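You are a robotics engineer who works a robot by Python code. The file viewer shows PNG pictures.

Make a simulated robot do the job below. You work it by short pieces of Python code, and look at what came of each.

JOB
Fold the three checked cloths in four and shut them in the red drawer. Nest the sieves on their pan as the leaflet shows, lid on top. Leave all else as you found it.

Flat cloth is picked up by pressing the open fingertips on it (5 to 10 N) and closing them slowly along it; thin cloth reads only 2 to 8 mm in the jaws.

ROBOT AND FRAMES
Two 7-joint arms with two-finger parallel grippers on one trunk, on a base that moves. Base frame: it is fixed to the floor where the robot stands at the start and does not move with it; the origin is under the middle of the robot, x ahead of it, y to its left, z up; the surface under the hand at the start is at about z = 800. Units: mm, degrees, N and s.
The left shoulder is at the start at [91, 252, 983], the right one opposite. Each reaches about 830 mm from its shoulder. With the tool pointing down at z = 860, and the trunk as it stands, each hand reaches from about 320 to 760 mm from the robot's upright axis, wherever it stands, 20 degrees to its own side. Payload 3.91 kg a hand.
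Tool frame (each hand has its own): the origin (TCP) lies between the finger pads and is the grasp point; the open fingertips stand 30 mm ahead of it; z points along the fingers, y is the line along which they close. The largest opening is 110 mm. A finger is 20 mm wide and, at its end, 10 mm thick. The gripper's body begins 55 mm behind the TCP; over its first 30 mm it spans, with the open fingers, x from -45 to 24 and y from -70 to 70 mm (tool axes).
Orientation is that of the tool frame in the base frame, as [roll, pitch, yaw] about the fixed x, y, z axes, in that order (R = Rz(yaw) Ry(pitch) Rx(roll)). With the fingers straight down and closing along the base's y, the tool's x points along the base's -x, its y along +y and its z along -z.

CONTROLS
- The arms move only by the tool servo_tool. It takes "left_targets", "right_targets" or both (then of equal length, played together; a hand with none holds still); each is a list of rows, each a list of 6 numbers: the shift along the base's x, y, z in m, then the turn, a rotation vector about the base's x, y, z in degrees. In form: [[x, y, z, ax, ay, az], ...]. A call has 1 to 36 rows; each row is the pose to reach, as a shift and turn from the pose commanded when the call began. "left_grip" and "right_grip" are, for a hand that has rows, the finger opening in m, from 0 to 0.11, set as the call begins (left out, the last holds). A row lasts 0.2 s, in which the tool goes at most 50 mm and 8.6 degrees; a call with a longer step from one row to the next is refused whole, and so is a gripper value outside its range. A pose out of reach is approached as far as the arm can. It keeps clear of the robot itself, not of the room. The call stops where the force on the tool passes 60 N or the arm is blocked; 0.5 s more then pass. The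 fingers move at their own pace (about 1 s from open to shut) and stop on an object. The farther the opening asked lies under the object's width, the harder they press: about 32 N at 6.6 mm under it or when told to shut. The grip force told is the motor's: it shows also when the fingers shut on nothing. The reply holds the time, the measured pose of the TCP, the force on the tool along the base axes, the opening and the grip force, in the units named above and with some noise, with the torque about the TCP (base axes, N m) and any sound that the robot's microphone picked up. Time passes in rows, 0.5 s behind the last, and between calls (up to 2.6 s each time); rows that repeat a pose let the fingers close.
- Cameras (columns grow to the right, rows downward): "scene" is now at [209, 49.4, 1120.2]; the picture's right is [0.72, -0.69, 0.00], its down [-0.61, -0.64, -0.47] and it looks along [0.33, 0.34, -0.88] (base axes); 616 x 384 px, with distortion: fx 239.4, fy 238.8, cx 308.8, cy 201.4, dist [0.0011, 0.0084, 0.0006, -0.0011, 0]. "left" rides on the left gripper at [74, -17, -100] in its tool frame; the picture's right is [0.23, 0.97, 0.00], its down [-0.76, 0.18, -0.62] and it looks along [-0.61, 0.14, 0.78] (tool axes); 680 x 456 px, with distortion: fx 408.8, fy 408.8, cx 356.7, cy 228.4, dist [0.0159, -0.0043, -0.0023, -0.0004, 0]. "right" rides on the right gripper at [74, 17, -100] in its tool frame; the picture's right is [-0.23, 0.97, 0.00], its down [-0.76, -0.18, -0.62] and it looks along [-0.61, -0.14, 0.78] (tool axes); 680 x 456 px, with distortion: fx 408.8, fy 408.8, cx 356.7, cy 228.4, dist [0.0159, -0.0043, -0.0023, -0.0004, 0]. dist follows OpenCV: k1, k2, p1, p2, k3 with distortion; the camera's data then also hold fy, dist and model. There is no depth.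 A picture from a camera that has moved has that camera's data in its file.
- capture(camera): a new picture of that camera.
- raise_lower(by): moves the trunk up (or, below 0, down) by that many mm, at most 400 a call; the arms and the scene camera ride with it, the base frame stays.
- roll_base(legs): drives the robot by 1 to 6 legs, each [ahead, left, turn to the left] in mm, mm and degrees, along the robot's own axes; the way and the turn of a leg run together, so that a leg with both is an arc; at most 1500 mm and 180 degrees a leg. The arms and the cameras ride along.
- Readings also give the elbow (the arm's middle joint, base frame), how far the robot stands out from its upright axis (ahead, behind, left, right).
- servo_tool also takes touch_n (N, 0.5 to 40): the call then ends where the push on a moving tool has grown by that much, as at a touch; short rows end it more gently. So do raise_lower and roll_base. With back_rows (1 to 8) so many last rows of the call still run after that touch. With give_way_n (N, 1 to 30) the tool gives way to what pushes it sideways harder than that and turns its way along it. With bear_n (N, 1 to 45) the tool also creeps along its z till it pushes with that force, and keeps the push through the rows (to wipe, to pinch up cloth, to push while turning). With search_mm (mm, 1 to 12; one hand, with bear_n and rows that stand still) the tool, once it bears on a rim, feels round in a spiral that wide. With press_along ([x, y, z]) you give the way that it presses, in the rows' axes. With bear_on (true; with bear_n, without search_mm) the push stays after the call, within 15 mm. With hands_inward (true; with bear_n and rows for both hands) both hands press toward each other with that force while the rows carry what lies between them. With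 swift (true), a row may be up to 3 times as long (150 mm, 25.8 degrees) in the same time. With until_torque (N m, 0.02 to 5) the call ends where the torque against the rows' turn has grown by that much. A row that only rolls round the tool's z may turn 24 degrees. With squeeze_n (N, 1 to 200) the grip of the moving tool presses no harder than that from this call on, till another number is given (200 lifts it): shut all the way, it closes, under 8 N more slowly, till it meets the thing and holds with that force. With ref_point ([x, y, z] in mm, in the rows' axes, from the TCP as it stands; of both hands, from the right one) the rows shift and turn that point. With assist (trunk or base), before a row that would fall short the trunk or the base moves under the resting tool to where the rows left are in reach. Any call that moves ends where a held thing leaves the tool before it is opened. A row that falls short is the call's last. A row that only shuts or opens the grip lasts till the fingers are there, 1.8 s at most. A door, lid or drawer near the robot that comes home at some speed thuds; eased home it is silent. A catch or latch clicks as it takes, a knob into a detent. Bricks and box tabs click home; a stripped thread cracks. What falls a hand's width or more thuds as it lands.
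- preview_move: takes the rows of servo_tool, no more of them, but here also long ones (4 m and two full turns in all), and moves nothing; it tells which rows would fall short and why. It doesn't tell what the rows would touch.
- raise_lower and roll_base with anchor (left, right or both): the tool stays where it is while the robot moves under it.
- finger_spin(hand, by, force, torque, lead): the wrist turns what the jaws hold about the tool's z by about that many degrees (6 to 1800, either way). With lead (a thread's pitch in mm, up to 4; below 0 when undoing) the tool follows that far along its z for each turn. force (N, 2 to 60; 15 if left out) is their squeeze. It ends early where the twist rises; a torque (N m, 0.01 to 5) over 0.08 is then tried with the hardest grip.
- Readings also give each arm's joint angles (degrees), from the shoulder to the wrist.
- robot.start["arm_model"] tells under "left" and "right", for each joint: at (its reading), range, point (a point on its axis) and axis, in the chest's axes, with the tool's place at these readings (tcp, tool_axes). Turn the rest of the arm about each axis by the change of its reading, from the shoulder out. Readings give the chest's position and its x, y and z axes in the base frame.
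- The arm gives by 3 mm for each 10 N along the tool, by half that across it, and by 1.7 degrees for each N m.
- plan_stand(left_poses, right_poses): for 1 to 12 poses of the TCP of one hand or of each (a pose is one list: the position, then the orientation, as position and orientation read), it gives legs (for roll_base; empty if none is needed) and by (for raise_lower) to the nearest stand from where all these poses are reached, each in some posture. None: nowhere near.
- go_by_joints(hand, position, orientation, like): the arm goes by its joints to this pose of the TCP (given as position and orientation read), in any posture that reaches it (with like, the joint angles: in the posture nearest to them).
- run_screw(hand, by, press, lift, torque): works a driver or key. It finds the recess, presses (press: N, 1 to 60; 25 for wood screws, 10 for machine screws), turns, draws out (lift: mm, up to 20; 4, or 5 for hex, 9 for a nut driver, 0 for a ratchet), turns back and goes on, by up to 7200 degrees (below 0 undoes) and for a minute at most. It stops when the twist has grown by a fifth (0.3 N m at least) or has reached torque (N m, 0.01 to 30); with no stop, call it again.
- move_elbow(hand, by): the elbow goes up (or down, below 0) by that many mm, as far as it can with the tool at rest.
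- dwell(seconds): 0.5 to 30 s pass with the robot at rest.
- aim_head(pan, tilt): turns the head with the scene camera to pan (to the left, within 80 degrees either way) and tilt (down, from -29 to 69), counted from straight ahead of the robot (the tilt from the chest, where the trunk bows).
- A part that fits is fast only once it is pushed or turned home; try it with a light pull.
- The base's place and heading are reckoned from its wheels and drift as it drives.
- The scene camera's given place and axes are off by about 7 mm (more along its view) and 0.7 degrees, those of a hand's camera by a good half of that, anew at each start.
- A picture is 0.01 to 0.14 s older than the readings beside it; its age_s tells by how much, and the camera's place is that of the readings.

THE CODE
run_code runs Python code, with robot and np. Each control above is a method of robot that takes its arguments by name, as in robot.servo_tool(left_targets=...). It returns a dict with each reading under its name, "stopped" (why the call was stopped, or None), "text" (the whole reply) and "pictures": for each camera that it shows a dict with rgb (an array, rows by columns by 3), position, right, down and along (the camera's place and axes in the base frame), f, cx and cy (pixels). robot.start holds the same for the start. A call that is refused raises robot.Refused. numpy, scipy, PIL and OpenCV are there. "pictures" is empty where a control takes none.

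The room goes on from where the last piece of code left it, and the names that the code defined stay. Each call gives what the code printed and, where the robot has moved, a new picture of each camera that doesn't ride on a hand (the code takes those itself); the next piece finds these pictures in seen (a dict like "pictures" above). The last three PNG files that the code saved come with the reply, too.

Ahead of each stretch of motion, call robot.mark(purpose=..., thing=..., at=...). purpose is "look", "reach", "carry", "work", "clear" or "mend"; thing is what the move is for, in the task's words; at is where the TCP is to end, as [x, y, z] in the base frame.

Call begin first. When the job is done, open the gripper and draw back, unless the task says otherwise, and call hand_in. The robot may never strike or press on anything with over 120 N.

Request:
begin()

```text
The code runs in /workdir/runs/start0.
time_s: 0.0
left_position: [326.8, 503.0, 930.1]
left_orientation: [-179.6, -0.4, 179.9]
left_force: [0.0, 0.0, 0.0]
left_wrist_torque: [0.0, 0.0, 0.0]
left_grip_width: 110.0
left_gripper_force: 0.2
left_joint angles: [67.5, 124.8, -28.3, 120.1, 119.6, -82.1, 10.2]
left_elbow: [22.0, 533.0, 1150.0]
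right_position: [517.0, 46.9, 934.7]
right_orientation: [-179.9, -0.1, 180.0]
right_force: [0.0, 0.0, 0.0]
right_wrist_torque: [0.0, 0.0, 0.0]
right_grip_width: 110.0
right_gripper_force: 0.0
right_joint angles: [142.7, 2.9, -86.7, 76.7, -75.2, 97.6, -104.8]
right_elbow: [412.0, -238.9, 1076.9]
trunk travel left (down, up): [-242.0, 272.0]
robot x, y, heading: [-0.3, 2.1, -0.2]
stands out: [560.0, 320.0, 600.0, 310.0]
chest position: [75.1, 0.0, 995.2]
chest axes: [[0.8024, 0.0, -0.5968], [0.0, 1.0, 0.0], [0.5968, 0.0, 0.8024]]
head pan, tilt: [46.2, 61.8]
at 0 s; pictures: scene
```

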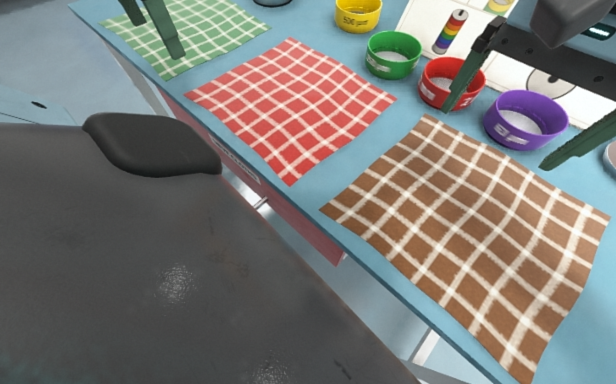

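```python
from PIL import Image
print({k:v for k,v in robot.start.items() if k not in('pictures','text')})
def save(p,name,scale=1):
    im=Image.fromarray(p['rgb'])
    if scale!=1: im=im.resize((int(im.width*scale),int(im.height*scale)),Image.LANCZOS)
    im.save(name)
P={}
for c in ['scene','left','right']:
    r=robot.capture(camera=c)
    p=r['pictures'][c]; P[c]=p
    print(c,{k:v for k,v in p.items() if k!='rgb'})
    save(p,c+'.png',2)
```

```text
{'stopped': None, 'time_s': 0.0, 'left_position': [326.8, 503.0, 930.1], 'left_orientation': [-179.6, -0.4, 179.9], 'left_force': [0.0, 0.0, 0.0], 'left_wrist_torque': [0.0, 0.0, 0.0], 'left_grip_width': 110.0, 'left_gripper_force': 0.2, 'left_joint angles': [67.5, 124.8, -28.3, 120.1, 119.6, -82.1, 10.2], 'left_elbow': [22.0, 533.0, 1150.0], 'right_position': [517.0, 46.9, 934.7], 'right_orientation': [-179.9, -0.1, 180.0], 'right_force': [0.0, 0.0, 0.0], 'right_wrist_torque': [0.0, 0.0, 0.0], 'right_grip_width': 110.0, 'right_gripper_force': 0.0, 'right_joint angles': [142.7, 2.9, -86.7, 76.7, -75.2, 97.6, -104.8], 'right_elbow': [412.0, -238.9, 1076.9], 'trunk travel left (down, up)': [-242.0, 272.0], 'robot x, y, heading': [-0.3, 2.1, -0.2], 'stands out': [560.0, 320.0, 600.0, 310.0], 'chest position': [75.1, 0.0, 995.2], 'chest axes': [[0.8024, 0.0, -0.5968], [0.0, 1.0, 0.0], [0.5968, 0.0, 0.8024]], 'head pan, tilt': [46.2, 61.8], 'arm_model': {'left': {'at': [67.52, 124.79, -28.31, 120.07, 119.64, -82.07, 10.15], 'range': [[-66.0, 170.0], [-23.0, 147.0], [-147.0, 147.0], [2.0, 144.0], [-164.0, 164.0], [-115.0, 115.0], [-172.0, 172.0]], 'point': [[20.0, 182.0, 0.0], [20.0, 252.0, 0.0], [-32.6, 334.0, 21.8], [-134.5, 533.4, 92.5], [-52.5, 541.4, 154.0], [128.6, 504.3, 251.3], [161.1, 504.0, 206.9]], 'axis': [[0.0,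 -1.0, 0.0], [0.3824, 0.0, 0.924], [0.5271, -0.8213, -0.2182], [0.4867, 0.5023, -0.7147], [-0.867, 0.1774, -0.4657], [-0.1476, -0.984, -0.1], [-0.591, 0.0067, 0.8066]], 'slides': [False, False, False, False, False, False, False], 'tcp': [240.9, 503.1, 98.0], 'tool_axes': [[-0.8066, 0.002, -0.591], [0.0055, 1.0, -0.0042], [0.591, -0.0067, -0.8066]]}, 'right': {'at': [142.66, 2.9, -86.73, 76.67, -75.16, 97.57, -104.84], 'range': [[-66.0, 170.0], [-23.0, 147.0], [-147.0, 147.0], [2.0, 144.0], [-164.0, 164.0], [-115.0, 115.0], [-172.0, 172.0]], 'point': [[20.0, -182.0, 0.0], [20.0, -252.0, 0.0], [80.5, -257.1, 79.3], [221.2, -238.9, 266.5], [251.3, -153.1, 314.3], [277.5, 47.2, 367.7], [310.2, 47.1, 323.5]], 'axis': [[0.0, -1.0, 0.0], [0.795, 0.0, -0.6066], [0.6058, -0.0506, 0.794], [-0.7955, -0.0569, 0.6033], [0.1254, 0.9586, 0.2558], [-0.7768, 0.2553, -0.5756], [0.5952, -0.001, -0.8036]], 'slides': [False, False, False, False, False, False, False], 'tcp': [390.6, 47.0, 215.0], 'tool_axes': [[-0.8036, -0.0008, -0.5952], [-0.0001, 1.0, -0.0013], [0.5952, -0.001, -0.8036]]}}}
scene {'position': array([ 209. ,   49.4, 1120.2]), 'right': array([ 0.7223, -0.6916,  0.    ]), 'down': array([-0.6093, -0.6364, -0.473 ]), 'along': array([ 0.3271,  0.3416, -0.8811]), 'f': 239.4, 'cx': 308.8, 'cy': 201.4, 'fy': 238.8, 'dist': array([ 0.0011,  0.0084,  0.0006, -0.0011,  0.    ]), 'model': 'radial', 'age_s': 0.033}
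left {'position': array([ 253.9,  487.1, 1030.8]), 'right': array([-0.2248,  0.9744, -0.0061]), 'down': array([0.7658, 0.1806, 0.6173]), 'along': array([ 0.6025,  0.134 , -0.7868]), 'f': 408.8, 'cx': 356.7, 'cy': 228.4, 'fy': 408.8, 'dist': array([ 0.0159, -0.0043, -0.0023, -0.0004,  0.    ]), 'model': 'radial', 'age_s': 0.019}
right {'position': array([ 444.1,   65. , 1035.3]), 'right': array([ 0.2267,  0.9739, -0.0019]), 'down': array([ 0.7622, -0.1763,  0.6229]), 'along': array([ 0.6064, -0.1427, -0.7823]), 'f': 408.8, 'cx': 356.7, 'cy': 228.4, 'fy': 408.8, 'dist': array([ 0.0159, -0.0043, -0.0023, -0.0004,  0.    ]), 'model': 'radial', 'age_s': 0.033}
at 0 s; pictures: scene.png, left.png, right.png
```

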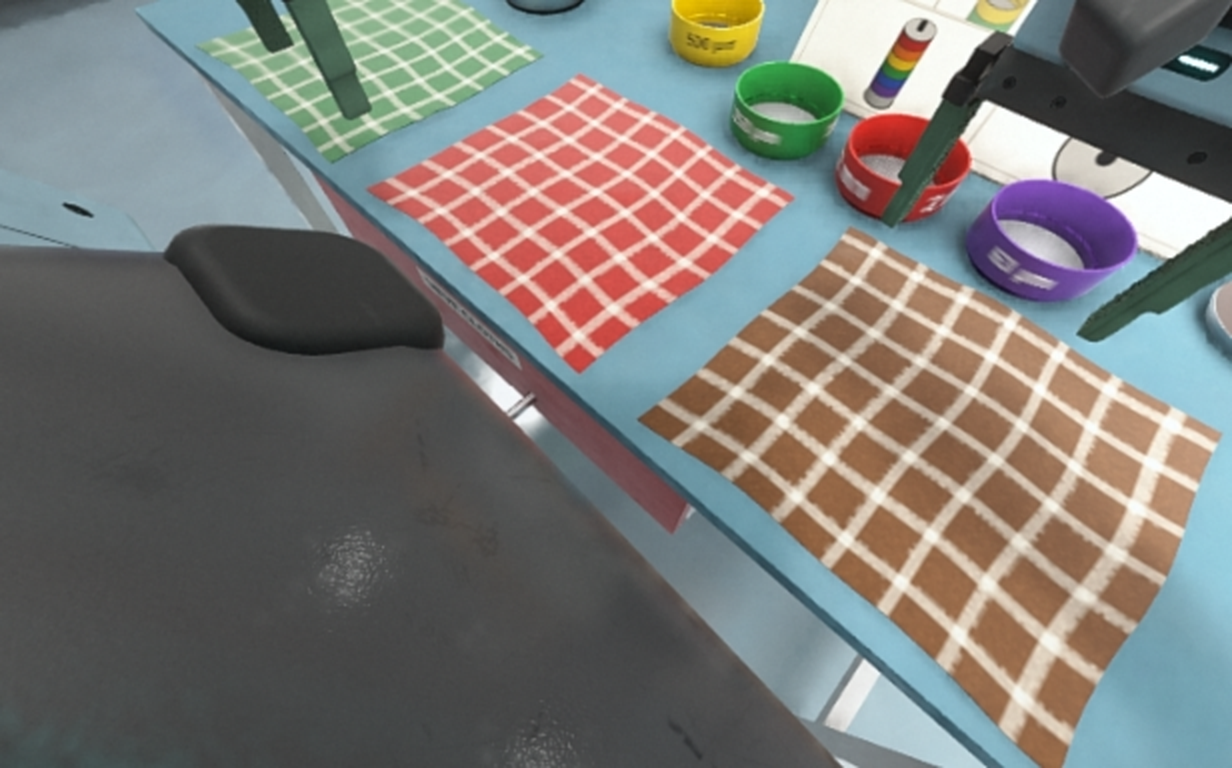

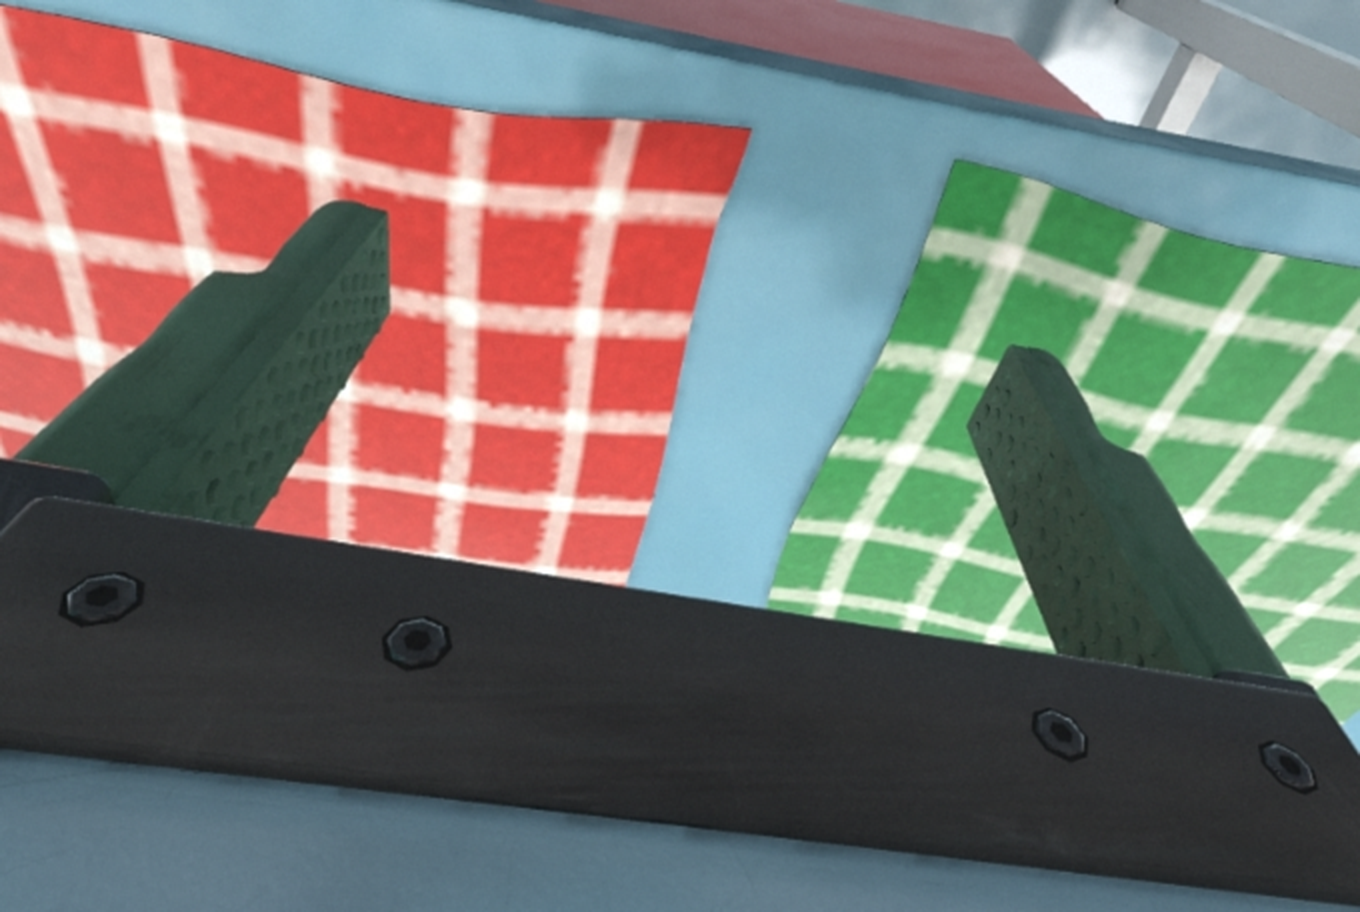

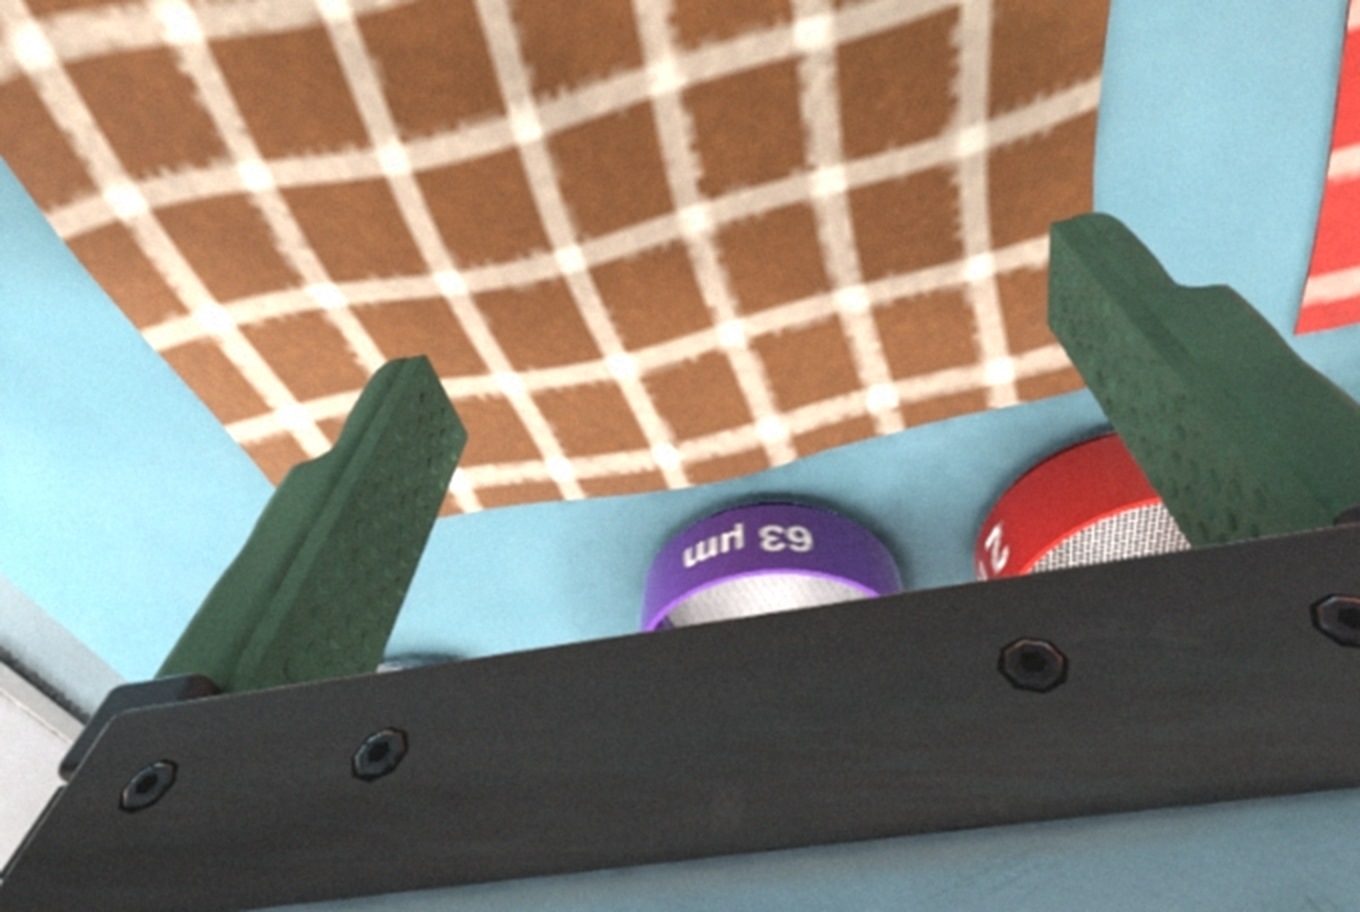

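```python
robot.mark(purpose="look",thing="sieves and leaflet",at=[517,47,935])
r=robot.aim_head(pan=30,tilt=30)
print(r['text'])
p=robot.capture(camera='scene')['pictures']['scene']; P['s1']=p
save(p,'s1.png',2.5)
```

```text
time_s: 1.4
left_position: [326.8, 503.0, 930.0]
left_orientation: [-179.6, -0.4, 179.9]
left_force: [-0.1, 0.0, 0.0]
left_wrist_torque: [0.0, -0.01, 0.0]
left_grip_width: 110.0
left_gripper_force: 0.2
left_joint angles: [67.5, 124.8, -28.3, 120.1, 119.6, -82.1, 10.2]
left_elbow: [22.0, 533.0, 1150.0]
right_position: [516.9, 46.9, 934.7]
right_orientation: [-179.9, -0.1, -179.9]
right_force: [0.0, 0.0, 0.1]
right_wrist_torque: [0.0, 0.0, 0.0]
right_grip_width: 110.0
right_gripper_force: 0.1
right_joint angles: [142.7, 2.9, -86.7, 76.7, -75.2, 97.6, -104.8]
right_elbow: [412.0, -238.9, 1076.9]
trunk travel left (down, up): [-242.0, 272.0]
robot x, y, heading: [-0.3, 2.1, -0.2]
stands out: [560.0, 320.0, 600.0, 310.0]
chest position: [75.1, 0.0, 995.2]
chest axes: [[0.8024, 0.0, -0.5968], [0.0, 1.0, 0.0], [0.5968, 0.0, 0.8024]]
head pan, tilt: [29.9, 30.0]
at 1 s; pictures: scene, s1.png
```

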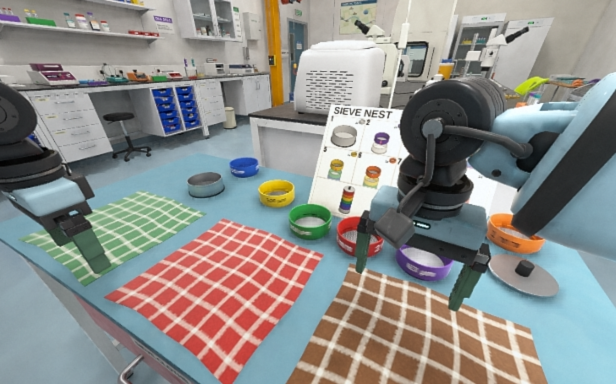

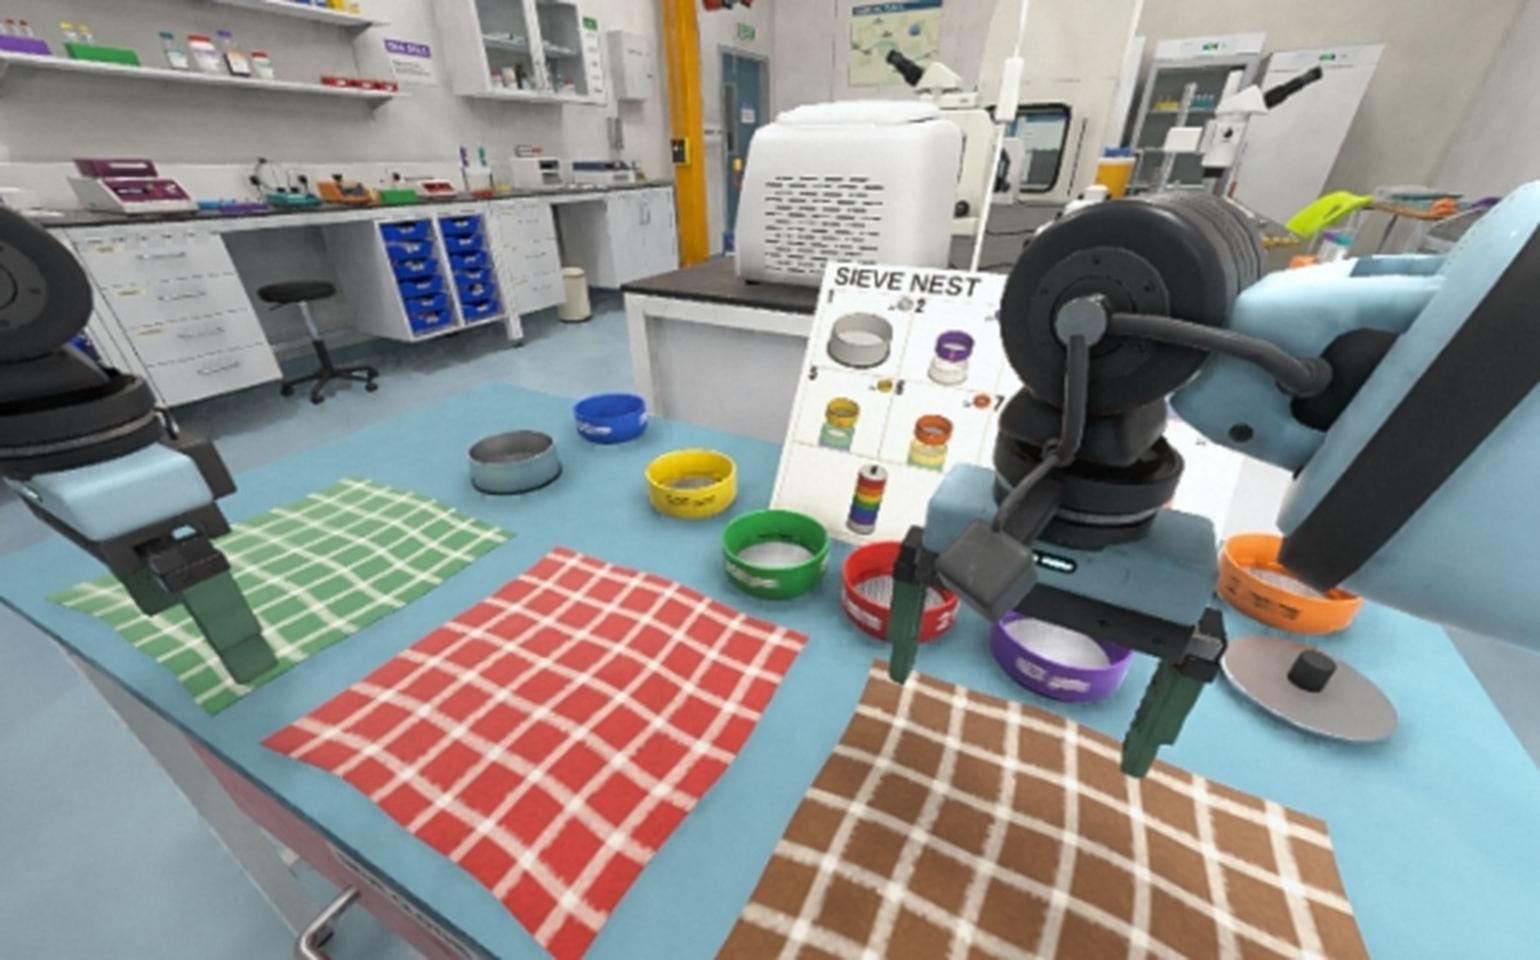

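```python
import cv2
from scipy.spatial.transform import Rotation as Rot
def Kd(p): return np.array([[p['f'],0,p['cx']],[0,p.get('fy',p['f']),p['cy']],[0,0,1.]]),np.array(p['dist'],float)
def Rc(p): return np.array([p['right'],p['down'],p['along']],float)
def proj(p,X):
    X=np.asarray(X,float).reshape(-1,3); Y=(X-p['position'])@Rc(p).T
    z=Y[:,2]; x=Y[:,0]/z; y=Y[:,1]/z
    K,d=Kd(p); r2=x*x+y*y; k=1+d[0]*r2+d[1]*r2*r2+d[4]*r2**3
    xd=x*k+2*d[2]*x*y+d[3]*(r2+2*x*x); yd=y*k+d[2]*(r2+2*y*y)+2*d[3]*x*y
    uv=np.stack([K[0,0]*xd+K[0,2],K[1,1]*yd+K[1,2]],1); uv[(z<=1)|(r2>4)]=-1e4
    return uv
def ray(p,u,v):
    K,d=Kd(p); q=cv2.undistortPoints(np.array([[[u,v]]],float),K,d)[0,0]
    w=Rc(p).T@np.array([q[0],q[1],1]); return w/np.linalg.norm(w)
def unp(p,u,v,z=800,s=1):
    if s!=1: u=(u+.5)/s-.5; v=(v+.5)/s-.5
    w=ray(p,u,v); o=np.array(p['position']); return o+w*(z-o[2])/w[2]
def tri(obs):
    A=np.zeros((3,3));b=np.zeros(3)
    for p,u,v in obs:
        w=ray(p,u,v);M=np.eye(3)-np.outer(w,w);A+=M;b+=M@np.array(p['position'])
    X=np.linalg.solve(A,b)
    return X,[float(np.linalg.norm(np.cross(X-p['position'],ray(p,u,v)))) for p,u,v in obs]
def ortho(p,name,xr=(200,950),yr=(-300,950),z=800,s=1.2,grid=50):
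    xs=np.arange(xr[1],xr[0],-1/s); ys=np.arange(yr[1],yr[0],-1/s)
    X,Y=np.meshgrid(xs,ys,indexing='ij')
    uv=proj(p,np.stack([X.ravel(),Y.ravel(),np.full(X.size,z)],1)).astype(np.float32)
    im=cv2.remap(np.ascontiguousarray(p['rgb']),uv[:,0].reshape(X.shape),uv[:,1].reshape(X.shape),cv2.INTER_CUBIC)
    if grid:
        ov=im.copy()
        for x in range(int(np.ceil(xr[0]/grid)*grid),int(xr[1])+1,grid):
            r=int(round((xr[1]-x)*s)); cv2.line(ov,(0,r),(im.shape[1],r),(0,0,0),1)
        for y in range(int(np.ceil(yr[0]/grid)*grid),int(yr[1])+1,grid):
            c=int(round((yr[1]-y)*s)); cv2.line(ov,(c,0),(c,im.shape[0]),(0,0,0),1)
        im=cv2.addWeighted(im,.7,ov,.3,0)
        for x in range(int(np.ceil(xr[0]/grid)*grid),int(xr[1])+1,grid):
            r=int(round((xr[1]-x)*s)); cv2.putText(im,str(x),(2,r-2),0,.4,(255,255,0),1)
        for y in range(int(np.ceil(yr[0]/grid)*grid),int(yr[1])+1,grid):
            c=int(round((yr[1]-y)*s)); cv2.putText(im,str(y),(c+2,12),0,.4,(255,255,0),1)
    if name: Image.fromarray(im).save(name)
    return im
ortho(P['s1'],'o1.png'); ortho(P['scene'],'o0.png')
print(P['s1']['position'],P['s1']['along'])
# triangulate cloth corners
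def h(u,v,s): return ((u+.5)/s-.5,(v+.5)/s-.5)
print('red near-left',tri([(P['scene'],*h(368,189,2)),(P['left'],*h(751,128,2)),(P['s1'],*h(261,743,2.5))]))
print('green near-right',tri([(P['scene'],*h(331,163,2)),(P['left'],*h(954,159,2)),(P['s1'],*h(212,714,2.5))]))
print('red far-right',tri([(P['scene'],*h(795,198,2)),(P['right'],*h(1295,334,2)),(P['s1'],*h(809,638,2.5))]))
```

```text
[ 246.2   48.6 1167.4] [ 0.7505  0.4322 -0.5   ]
red near-left (array([314.55896042, 509.86809707, 805.68285067]), [1.821061953458907, 1.4329535324966567, 2.207201751234296])
green near-right (array([308.16817571, 563.89923824, 810.03951462]), [2.539367596143145, 2.1495022394914898, 1.689487988294907])
red far-right (array([627.38949452, 226.63876581, 786.29495665]), [2.3945077557529473, 1.8864605016810956, 4.209186835820558])
at 1 s; pictures: o1.png, o0.png
```

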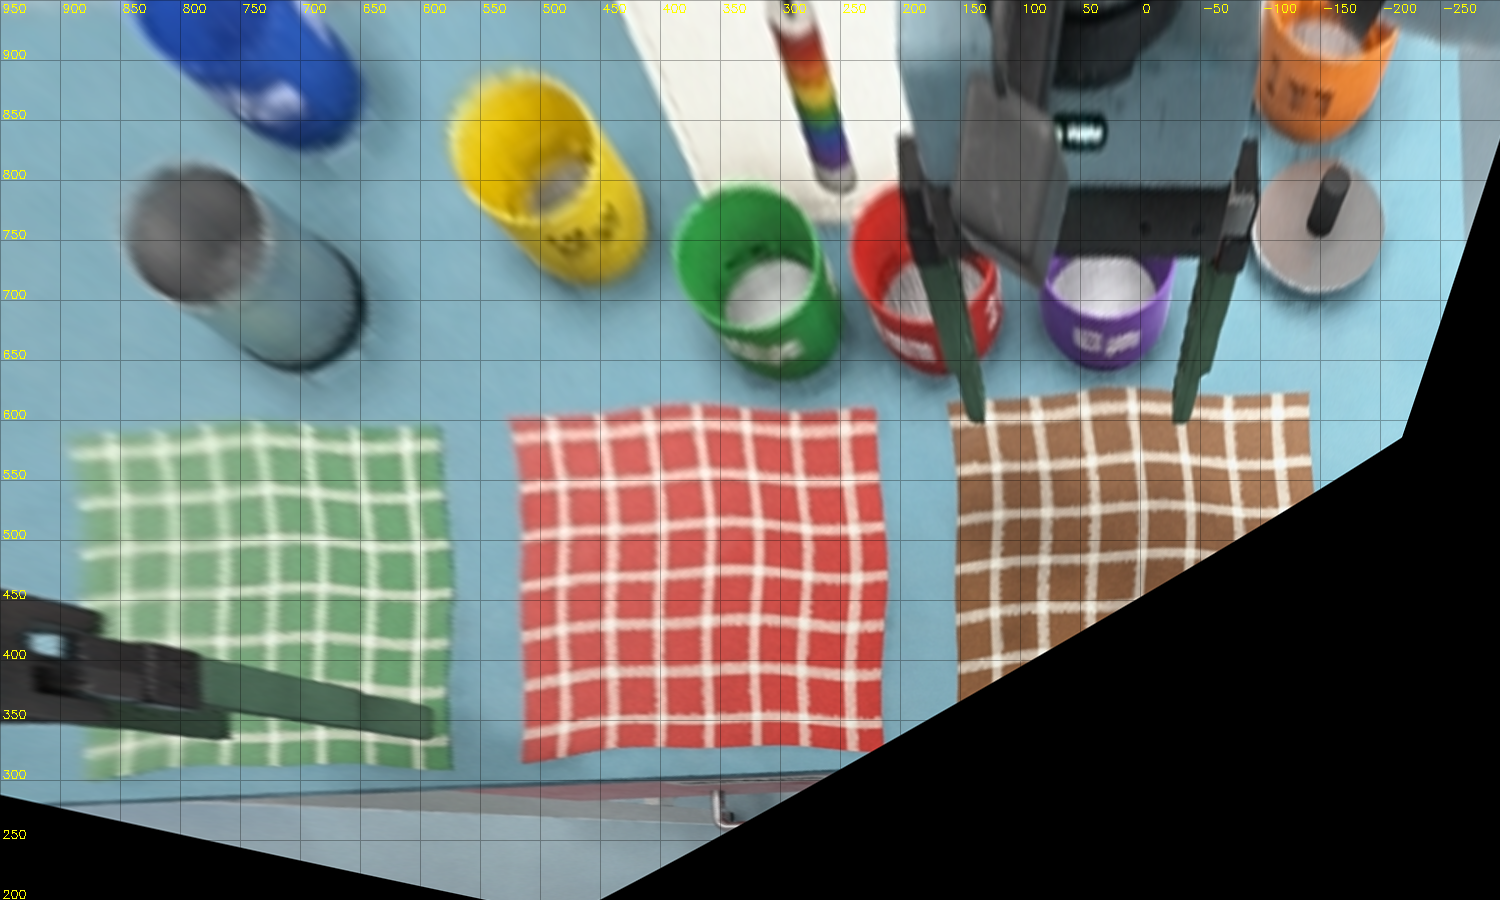

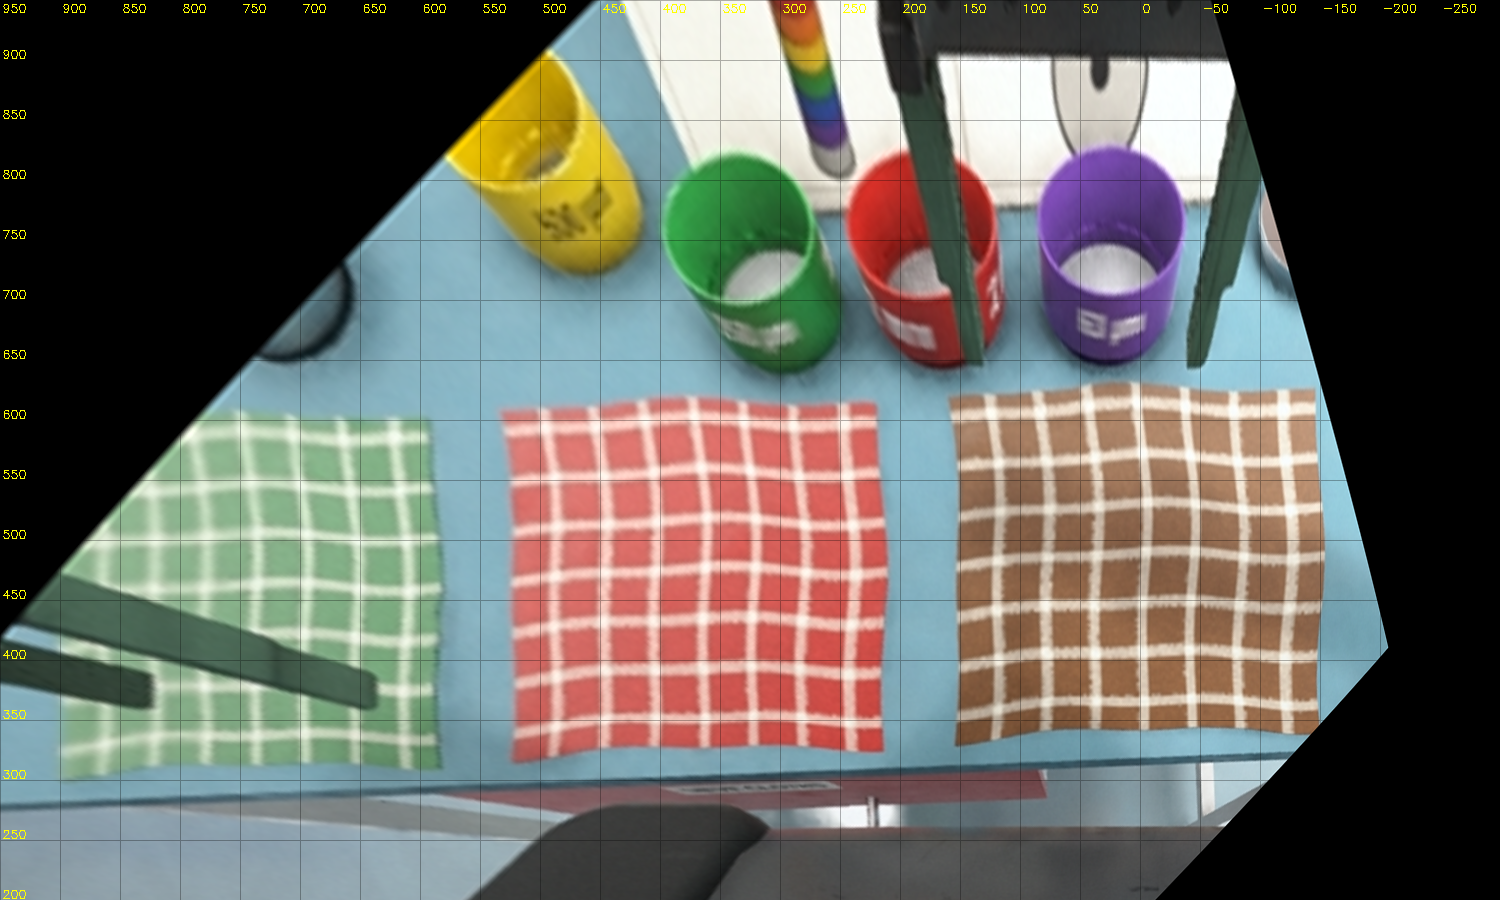

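```python
a=ortho(P['left'],None,xr=(250,550),yr=(350,750),z=803,s=2.5)
b=ortho(P['right'],None,xr=(450,750),yr=(-170,260),z=803,s=2.5)
Image.fromarray(a).save('a.png');Image.fromarray(b).save('b.png')
def RM(o): return Rot.from_euler('xyz',o,degrees=True)
def down(yaw=0,tilt=0,tdir=0):
    # yaw: turn about base z from the standard down pose; tilt: fingers lean towards azimuth tdir
    R=Rot.from_euler('z',yaw,degrees=True)*RM([180,0,180])
    ax=np.array([np.sin(np.radians(tdir)),-np.cos(np.radians(tdir)),0])
    return Rot.from_rotvec(ax*np.radians(tilt))*R
print(down(0,30,0).as_matrix().round(2))
def pose(p,R): return list(map(float,p))+list(map(float,R.as_euler('xyz',degrees=True)))
for yl in (-90,90):
  for t in (0,30,45):
    L=[pose([590,135,830],down(yl)),pose([470,135,950],down(yl,t/2,0)),pose([350,135,840],down(yl,t,0))]
    Rr=[pose([595,-120,830],down(-yl)),pose([470,-120,950],down(-yl,t/2,0)),pose([355,-120,840],down(-yl,t,0))]
    r=robot.plan_stand(left_poses=L,right_poses=Rr)
    print(yl,t,r['text'] if r else r)
```

```text
[[-0.87  0.    0.5 ]
 [ 0.    1.    0.  ]
 [-0.5   0.   -0.87]]
-90 0 legs: []
by: 0.0
-90 30 legs: [[75.0, -75.0, 0.0], [0.0, 0.0, 15.0]]
by: 200.0
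-90 45 legs: [[75.0, 0.0, 0.0]]
by: 200.0
90 0 legs: [[75.0, 0.0, 0.0]]
by: 200.0
90 30 legs: [[75.0, -75.0, 0.0], [0.0, 0.0, 15.0]]
by: 200.0
90 45 legs: [[75.0, 0.0, 0.0]]
by: 200.0
at 1 s; pictures: scene, a.png, b.png
```

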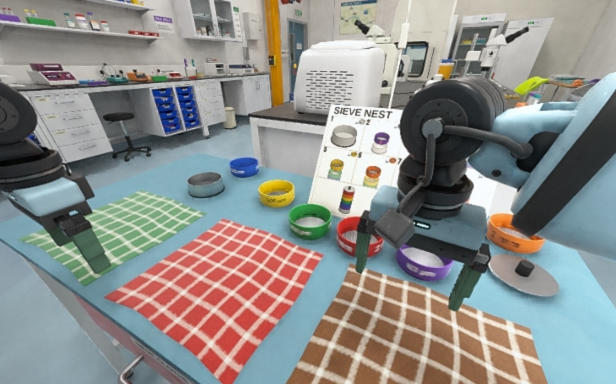

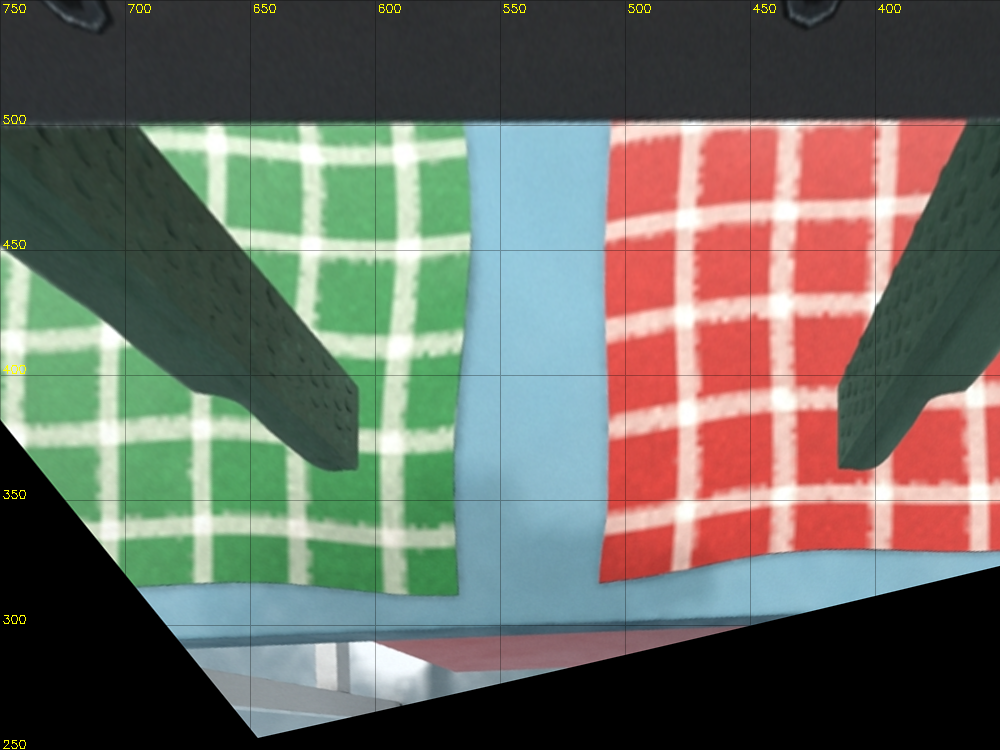

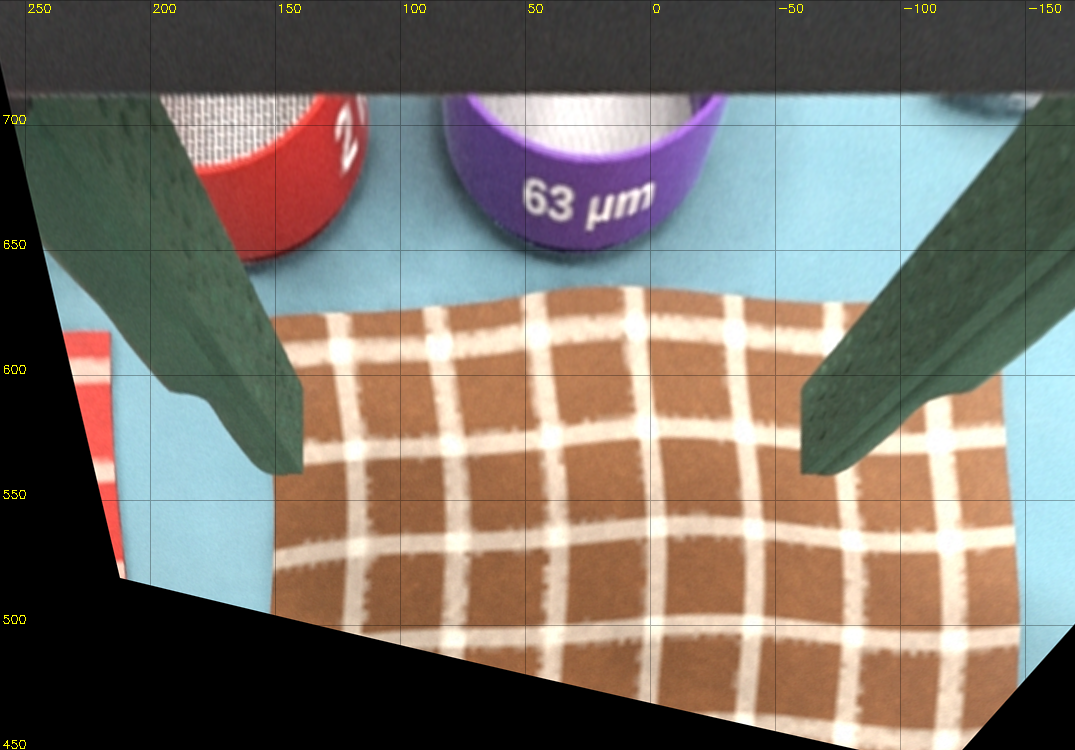

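```python
robot.mark(purpose="reach",thing="brown checked cloth",at=[517,47,1100])
r=robot.raise_lower(by=170)
print(r['text'])
r=robot.aim_head(pan=5,tilt=50)
S=r
def cap(c,name=None,s=2):
    p=robot.capture(camera=c)['pictures'][c]
    if name: save(p,name,s)
    return p
P['s2']=cap('scene','s2.png',2.5); print(P['s2']['position'])
P['l2']=cap('left','l2.png',1.5);P['r2']=cap('right','r2.png',1.5)
```

```text
time_s: 4.0
left_position: [327.2, 503.3, 1099.4]
left_orientation: [-179.4, -0.4, 179.8]
left_force: [0.1, 0.4, -0.1]
left_wrist_torque: [-0.05, 0.0, 0.01]
left_grip_width: 110.0
left_gripper_force: 0.0
left_joint angles: [54.9, 113.6, -19.7, 115.2, 114.1, -91.5, 15.4]
left_elbow: [25.0, 561.0, 1269.9]
right_position: [516.8, 47.5, 1103.3]
right_orientation: [-179.9, -0.3, 179.9]
right_force: [0.4, -0.1, -0.1]
right_wrist_torque: [0.03, 0.06, 0.01]
right_grip_width: 110.0
right_gripper_force: 0.0
right_joint angles: [127.2, -0.1, -80.3, 67.7, -82.6, 103.4, -110.2]
right_elbow: [386.0, -222.0, 1220.0]
trunk travel left (down, up): [-412.0, 102.0]
robot x, y, heading: [-0.2, 2.1, -0.2]
stands out: [560.0, 290.0, 630.0, 310.0]
chest position: [43.2, 0.2, 1157.0]
chest axes: [[0.9011, -0.0001, -0.4336], [0.0001, 1.0, 0.0], [0.4336, 0.0, 0.9011]]
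head pan, tilt: [29.9, 30.0]
[ 191.     7.2 1312.4]
at 5 s; pictures: scene, s2.png, l2.png, r2.png
```

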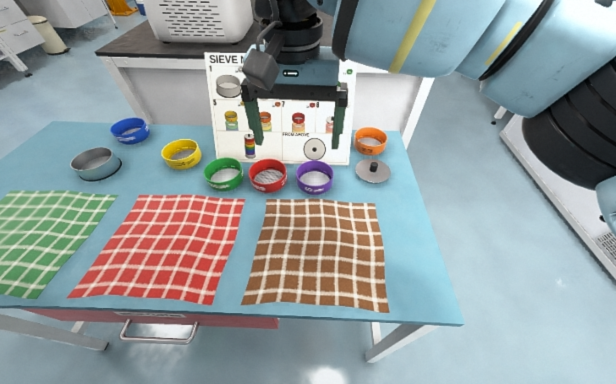

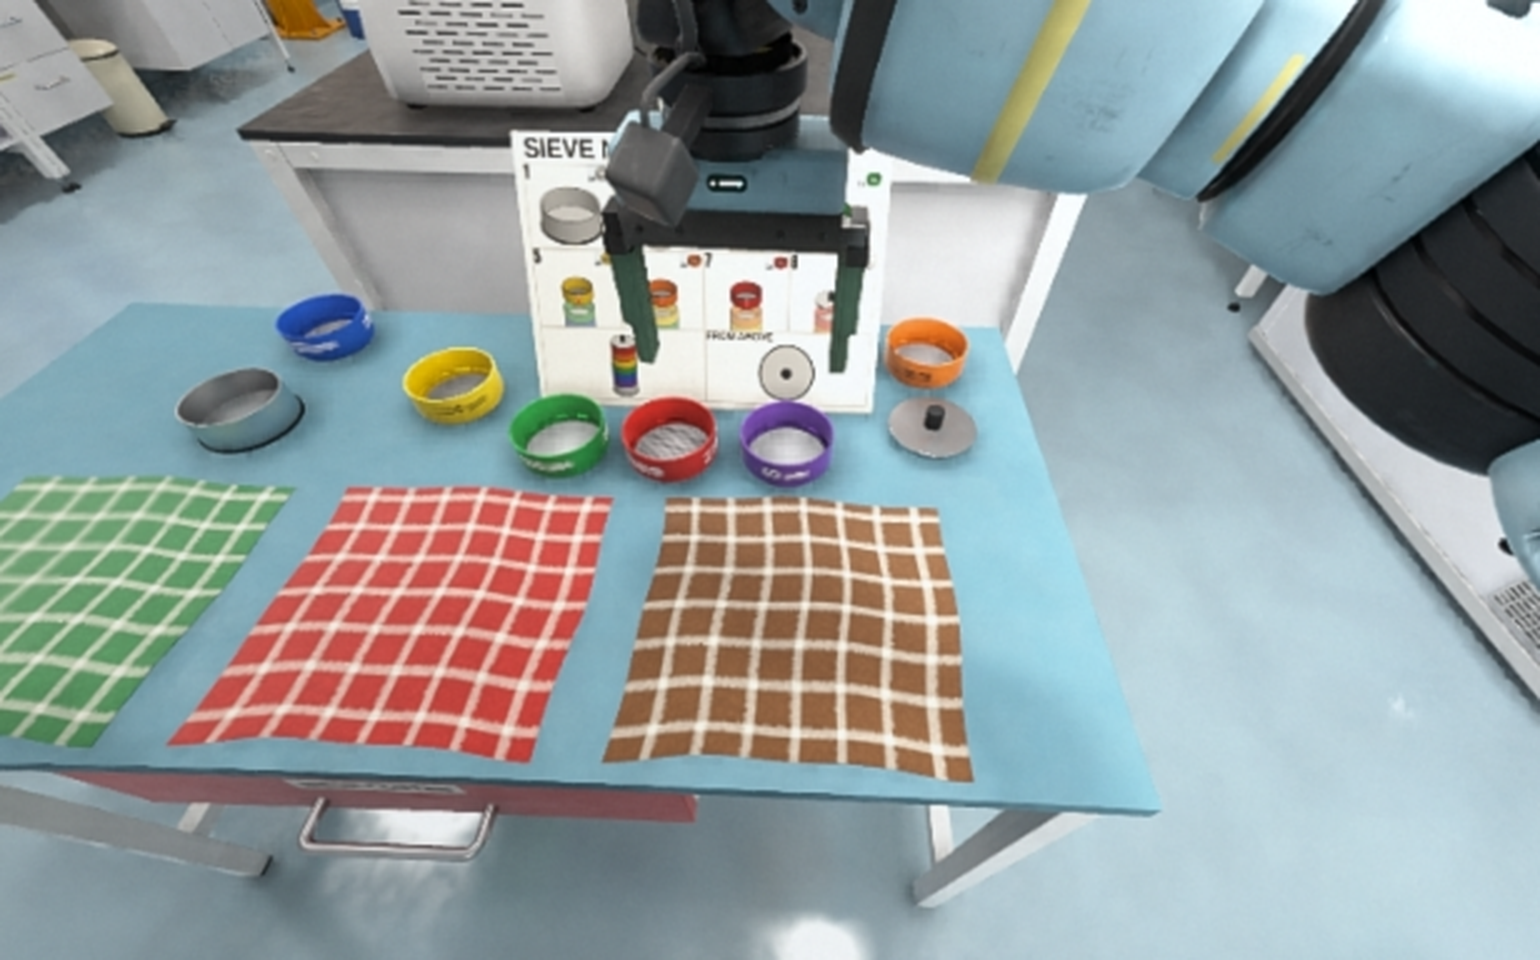

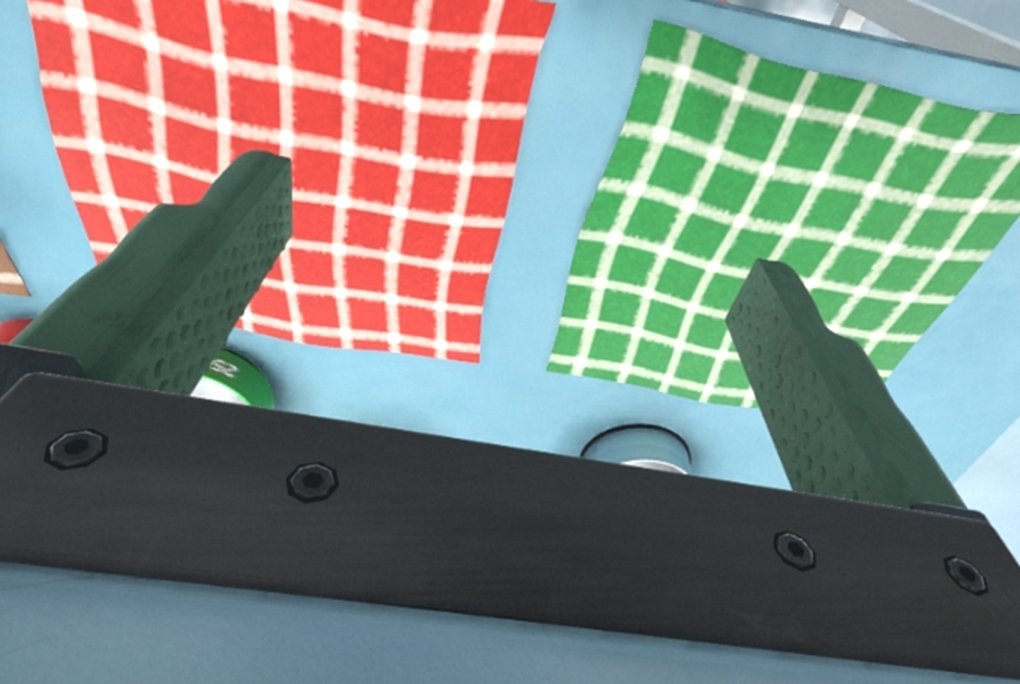

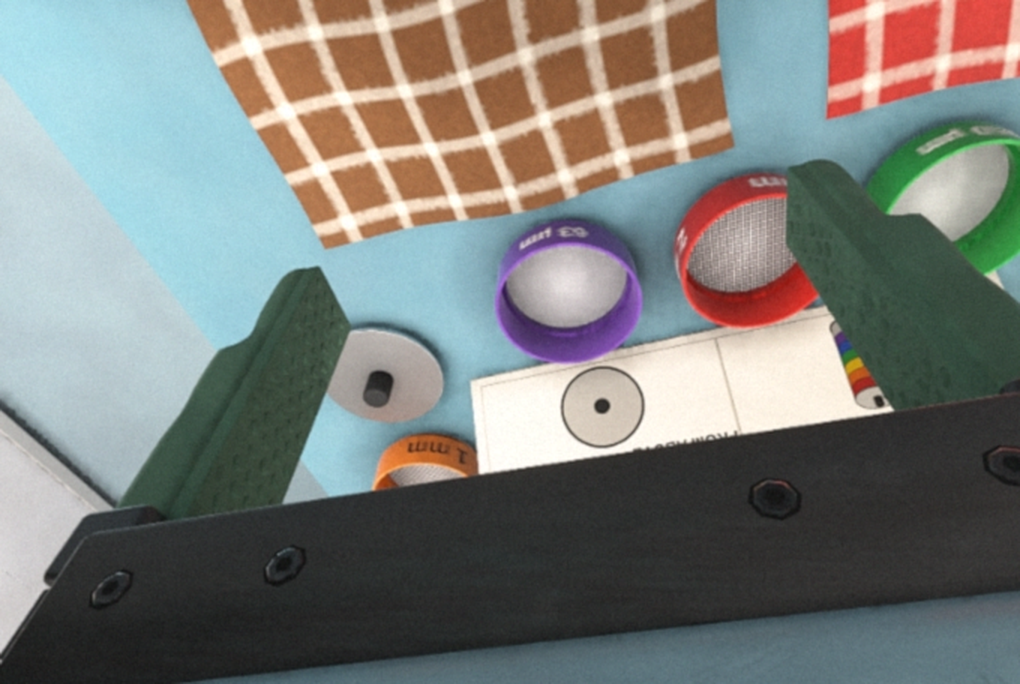

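```python
from scipy.spatial.transform import Slerp
from scipy.optimize import least_squares
AM=robot.start['arm_model']
def fk_chest(h,q):
    m=AM[h]; R=np.eye(3); t=np.zeros(3); pts=[]
    for i in range(7):
        a=np.array(m['axis'][i]);a=a/np.linalg.norm(a); p=np.array(m['point'][i])
        pts.append(R@p+t)
        Ri=Rot.from_rotvec(a*np.radians(q[i]-m['at'][i])).as_matrix()
        t=R@(p-Ri@p)+t; R=R@Ri
    return R@np.array(m['tcp'])+t, R@np.array(m['tool_axes']).T, pts
def fk(h,q,st=None):
    st=st or S; C=np.array(st['chest axes']).T; c=np.array(st['chest position'])
    p,R,pts=fk_chest(h,q); return C@p+c, C@R, [C@x+c for x in pts]
for hh in ('left','right'):
    p,R,pts=fk(hh,S[hh+'_joint angles']); print(p.round(1),S[hh+'_position'],Rot.from_matrix(R).as_euler('xyz',degrees=True).round(1),np.round(pts))
ortho(P['s2'],'o2.png',z=803)
print('brown FL',tri([(P['s2'],*h(666,497,2.5)),(P['r2'],*h(734,147,1.5)),(P['s1'],*h(874,659,2.5)),(P['scene'],*h(849,226,2))]))
print('brown FR',tri([(P['s2'],*h(937,507,2.5)),(P['r2'],*h(325,249,1.5)),(P['s1'],*h(1325,819,2.5))]))
print('red FR',tri([(P['s2'],*h(613,497,2.5)),(P['r2'],*h(827,119,1.5)),(P['right'],*h(1295,334,2))]))
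print('red NL',tri([(P['s2'],*h(167,744,2.5)),(P['l2'],*h(555,3,1.5)),(P['left'],*h(751,128,2))]))
print('green NR',tri([(P['s2'],*h(93,746,2.5)),(P['l2'],*h(654,20,1.5)),(P['left'],*h(954,159,2))]))
print('red FL',tri([(P['s2'],*h(346,487,2.5)),(P['l2'],*h(480,363,1.5)),(P['s1'],*h(556,547,2.5))]))
for n,u,v in [('FL',666,497),('FR',937,507),('NL',603,762),('NR',973,782)]: print(n,unp(P['s2'],u,v,803,2.5).round(1))
print(unp(P['r2'],734,147,803,1.5),unp(P['r2'],325,249,803,1.5))
```

```text
[ 326.6  503.3 1099.7] [326.6, 503.1, 1099.8] [-179.4   -0.3  179.9] [[  61.  182. 1149.]
 [  61.  252. 1149.]
 [  41.  344. 1184.]
 [  24.  561. 1271.]
 [ 126.  561. 1285.]
 [ 327.  505. 1290.]
 [ 327.  505. 1235.]]
[ 516.7   47.2 1104.6] [516.8, 47.2, 1104.4] [-1.798e+02 -1.000e-01  1.799e+02] [[  61. -182. 1149.]
 [  61. -252. 1149.]
 [ 159. -252. 1169.]
 [ 386. -222. 1221.]
 [ 447. -143. 1247.]
 [ 517.   48. 1295.]
 [ 517.   48. 1240.]]
brown FL (array([628.20277167, 164.40385178, 789.77477102]), [4.3768962615637, 3.3288095966262827, 3.7458004920166332, 2.343865829354186])
brown FR (array([ 635.23582462, -142.94942983,  794.46304175]), [3.825596801634236, 2.272171480386562, 3.593460086751278])
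red FR (array([625.62059268, 225.89041581, 788.92719671]), [4.193748714643172, 3.4587808434292584, 1.9532513963731946])
red NL (array([315.03975811, 509.26797056, 811.37100564]), [0.7475096000808831, 0.31864226221254993, 0.6216275760161726])
green NR (array([310.29461923, 564.83506101, 811.57979441]), [0.302740649931066, 0.9084258292389834, 1.1641857912642652])
red FL (array([588.71593648, 513.12551026, 812.07070705]), [5.48223540915506, 3.652258959606451, 2.6641124925222])
FL [618.4 164.9 803. ]
FR [ 630.1 -137.3  803. ]
NL [332.1 158.2 803. ]
NR [ 342.6 -140.3  803. ]
[623.25766789 158.15019098 803.        ] [ 632.66294432 -140.90639537  803.        ]
at 5 s; pictures: o2.png
```

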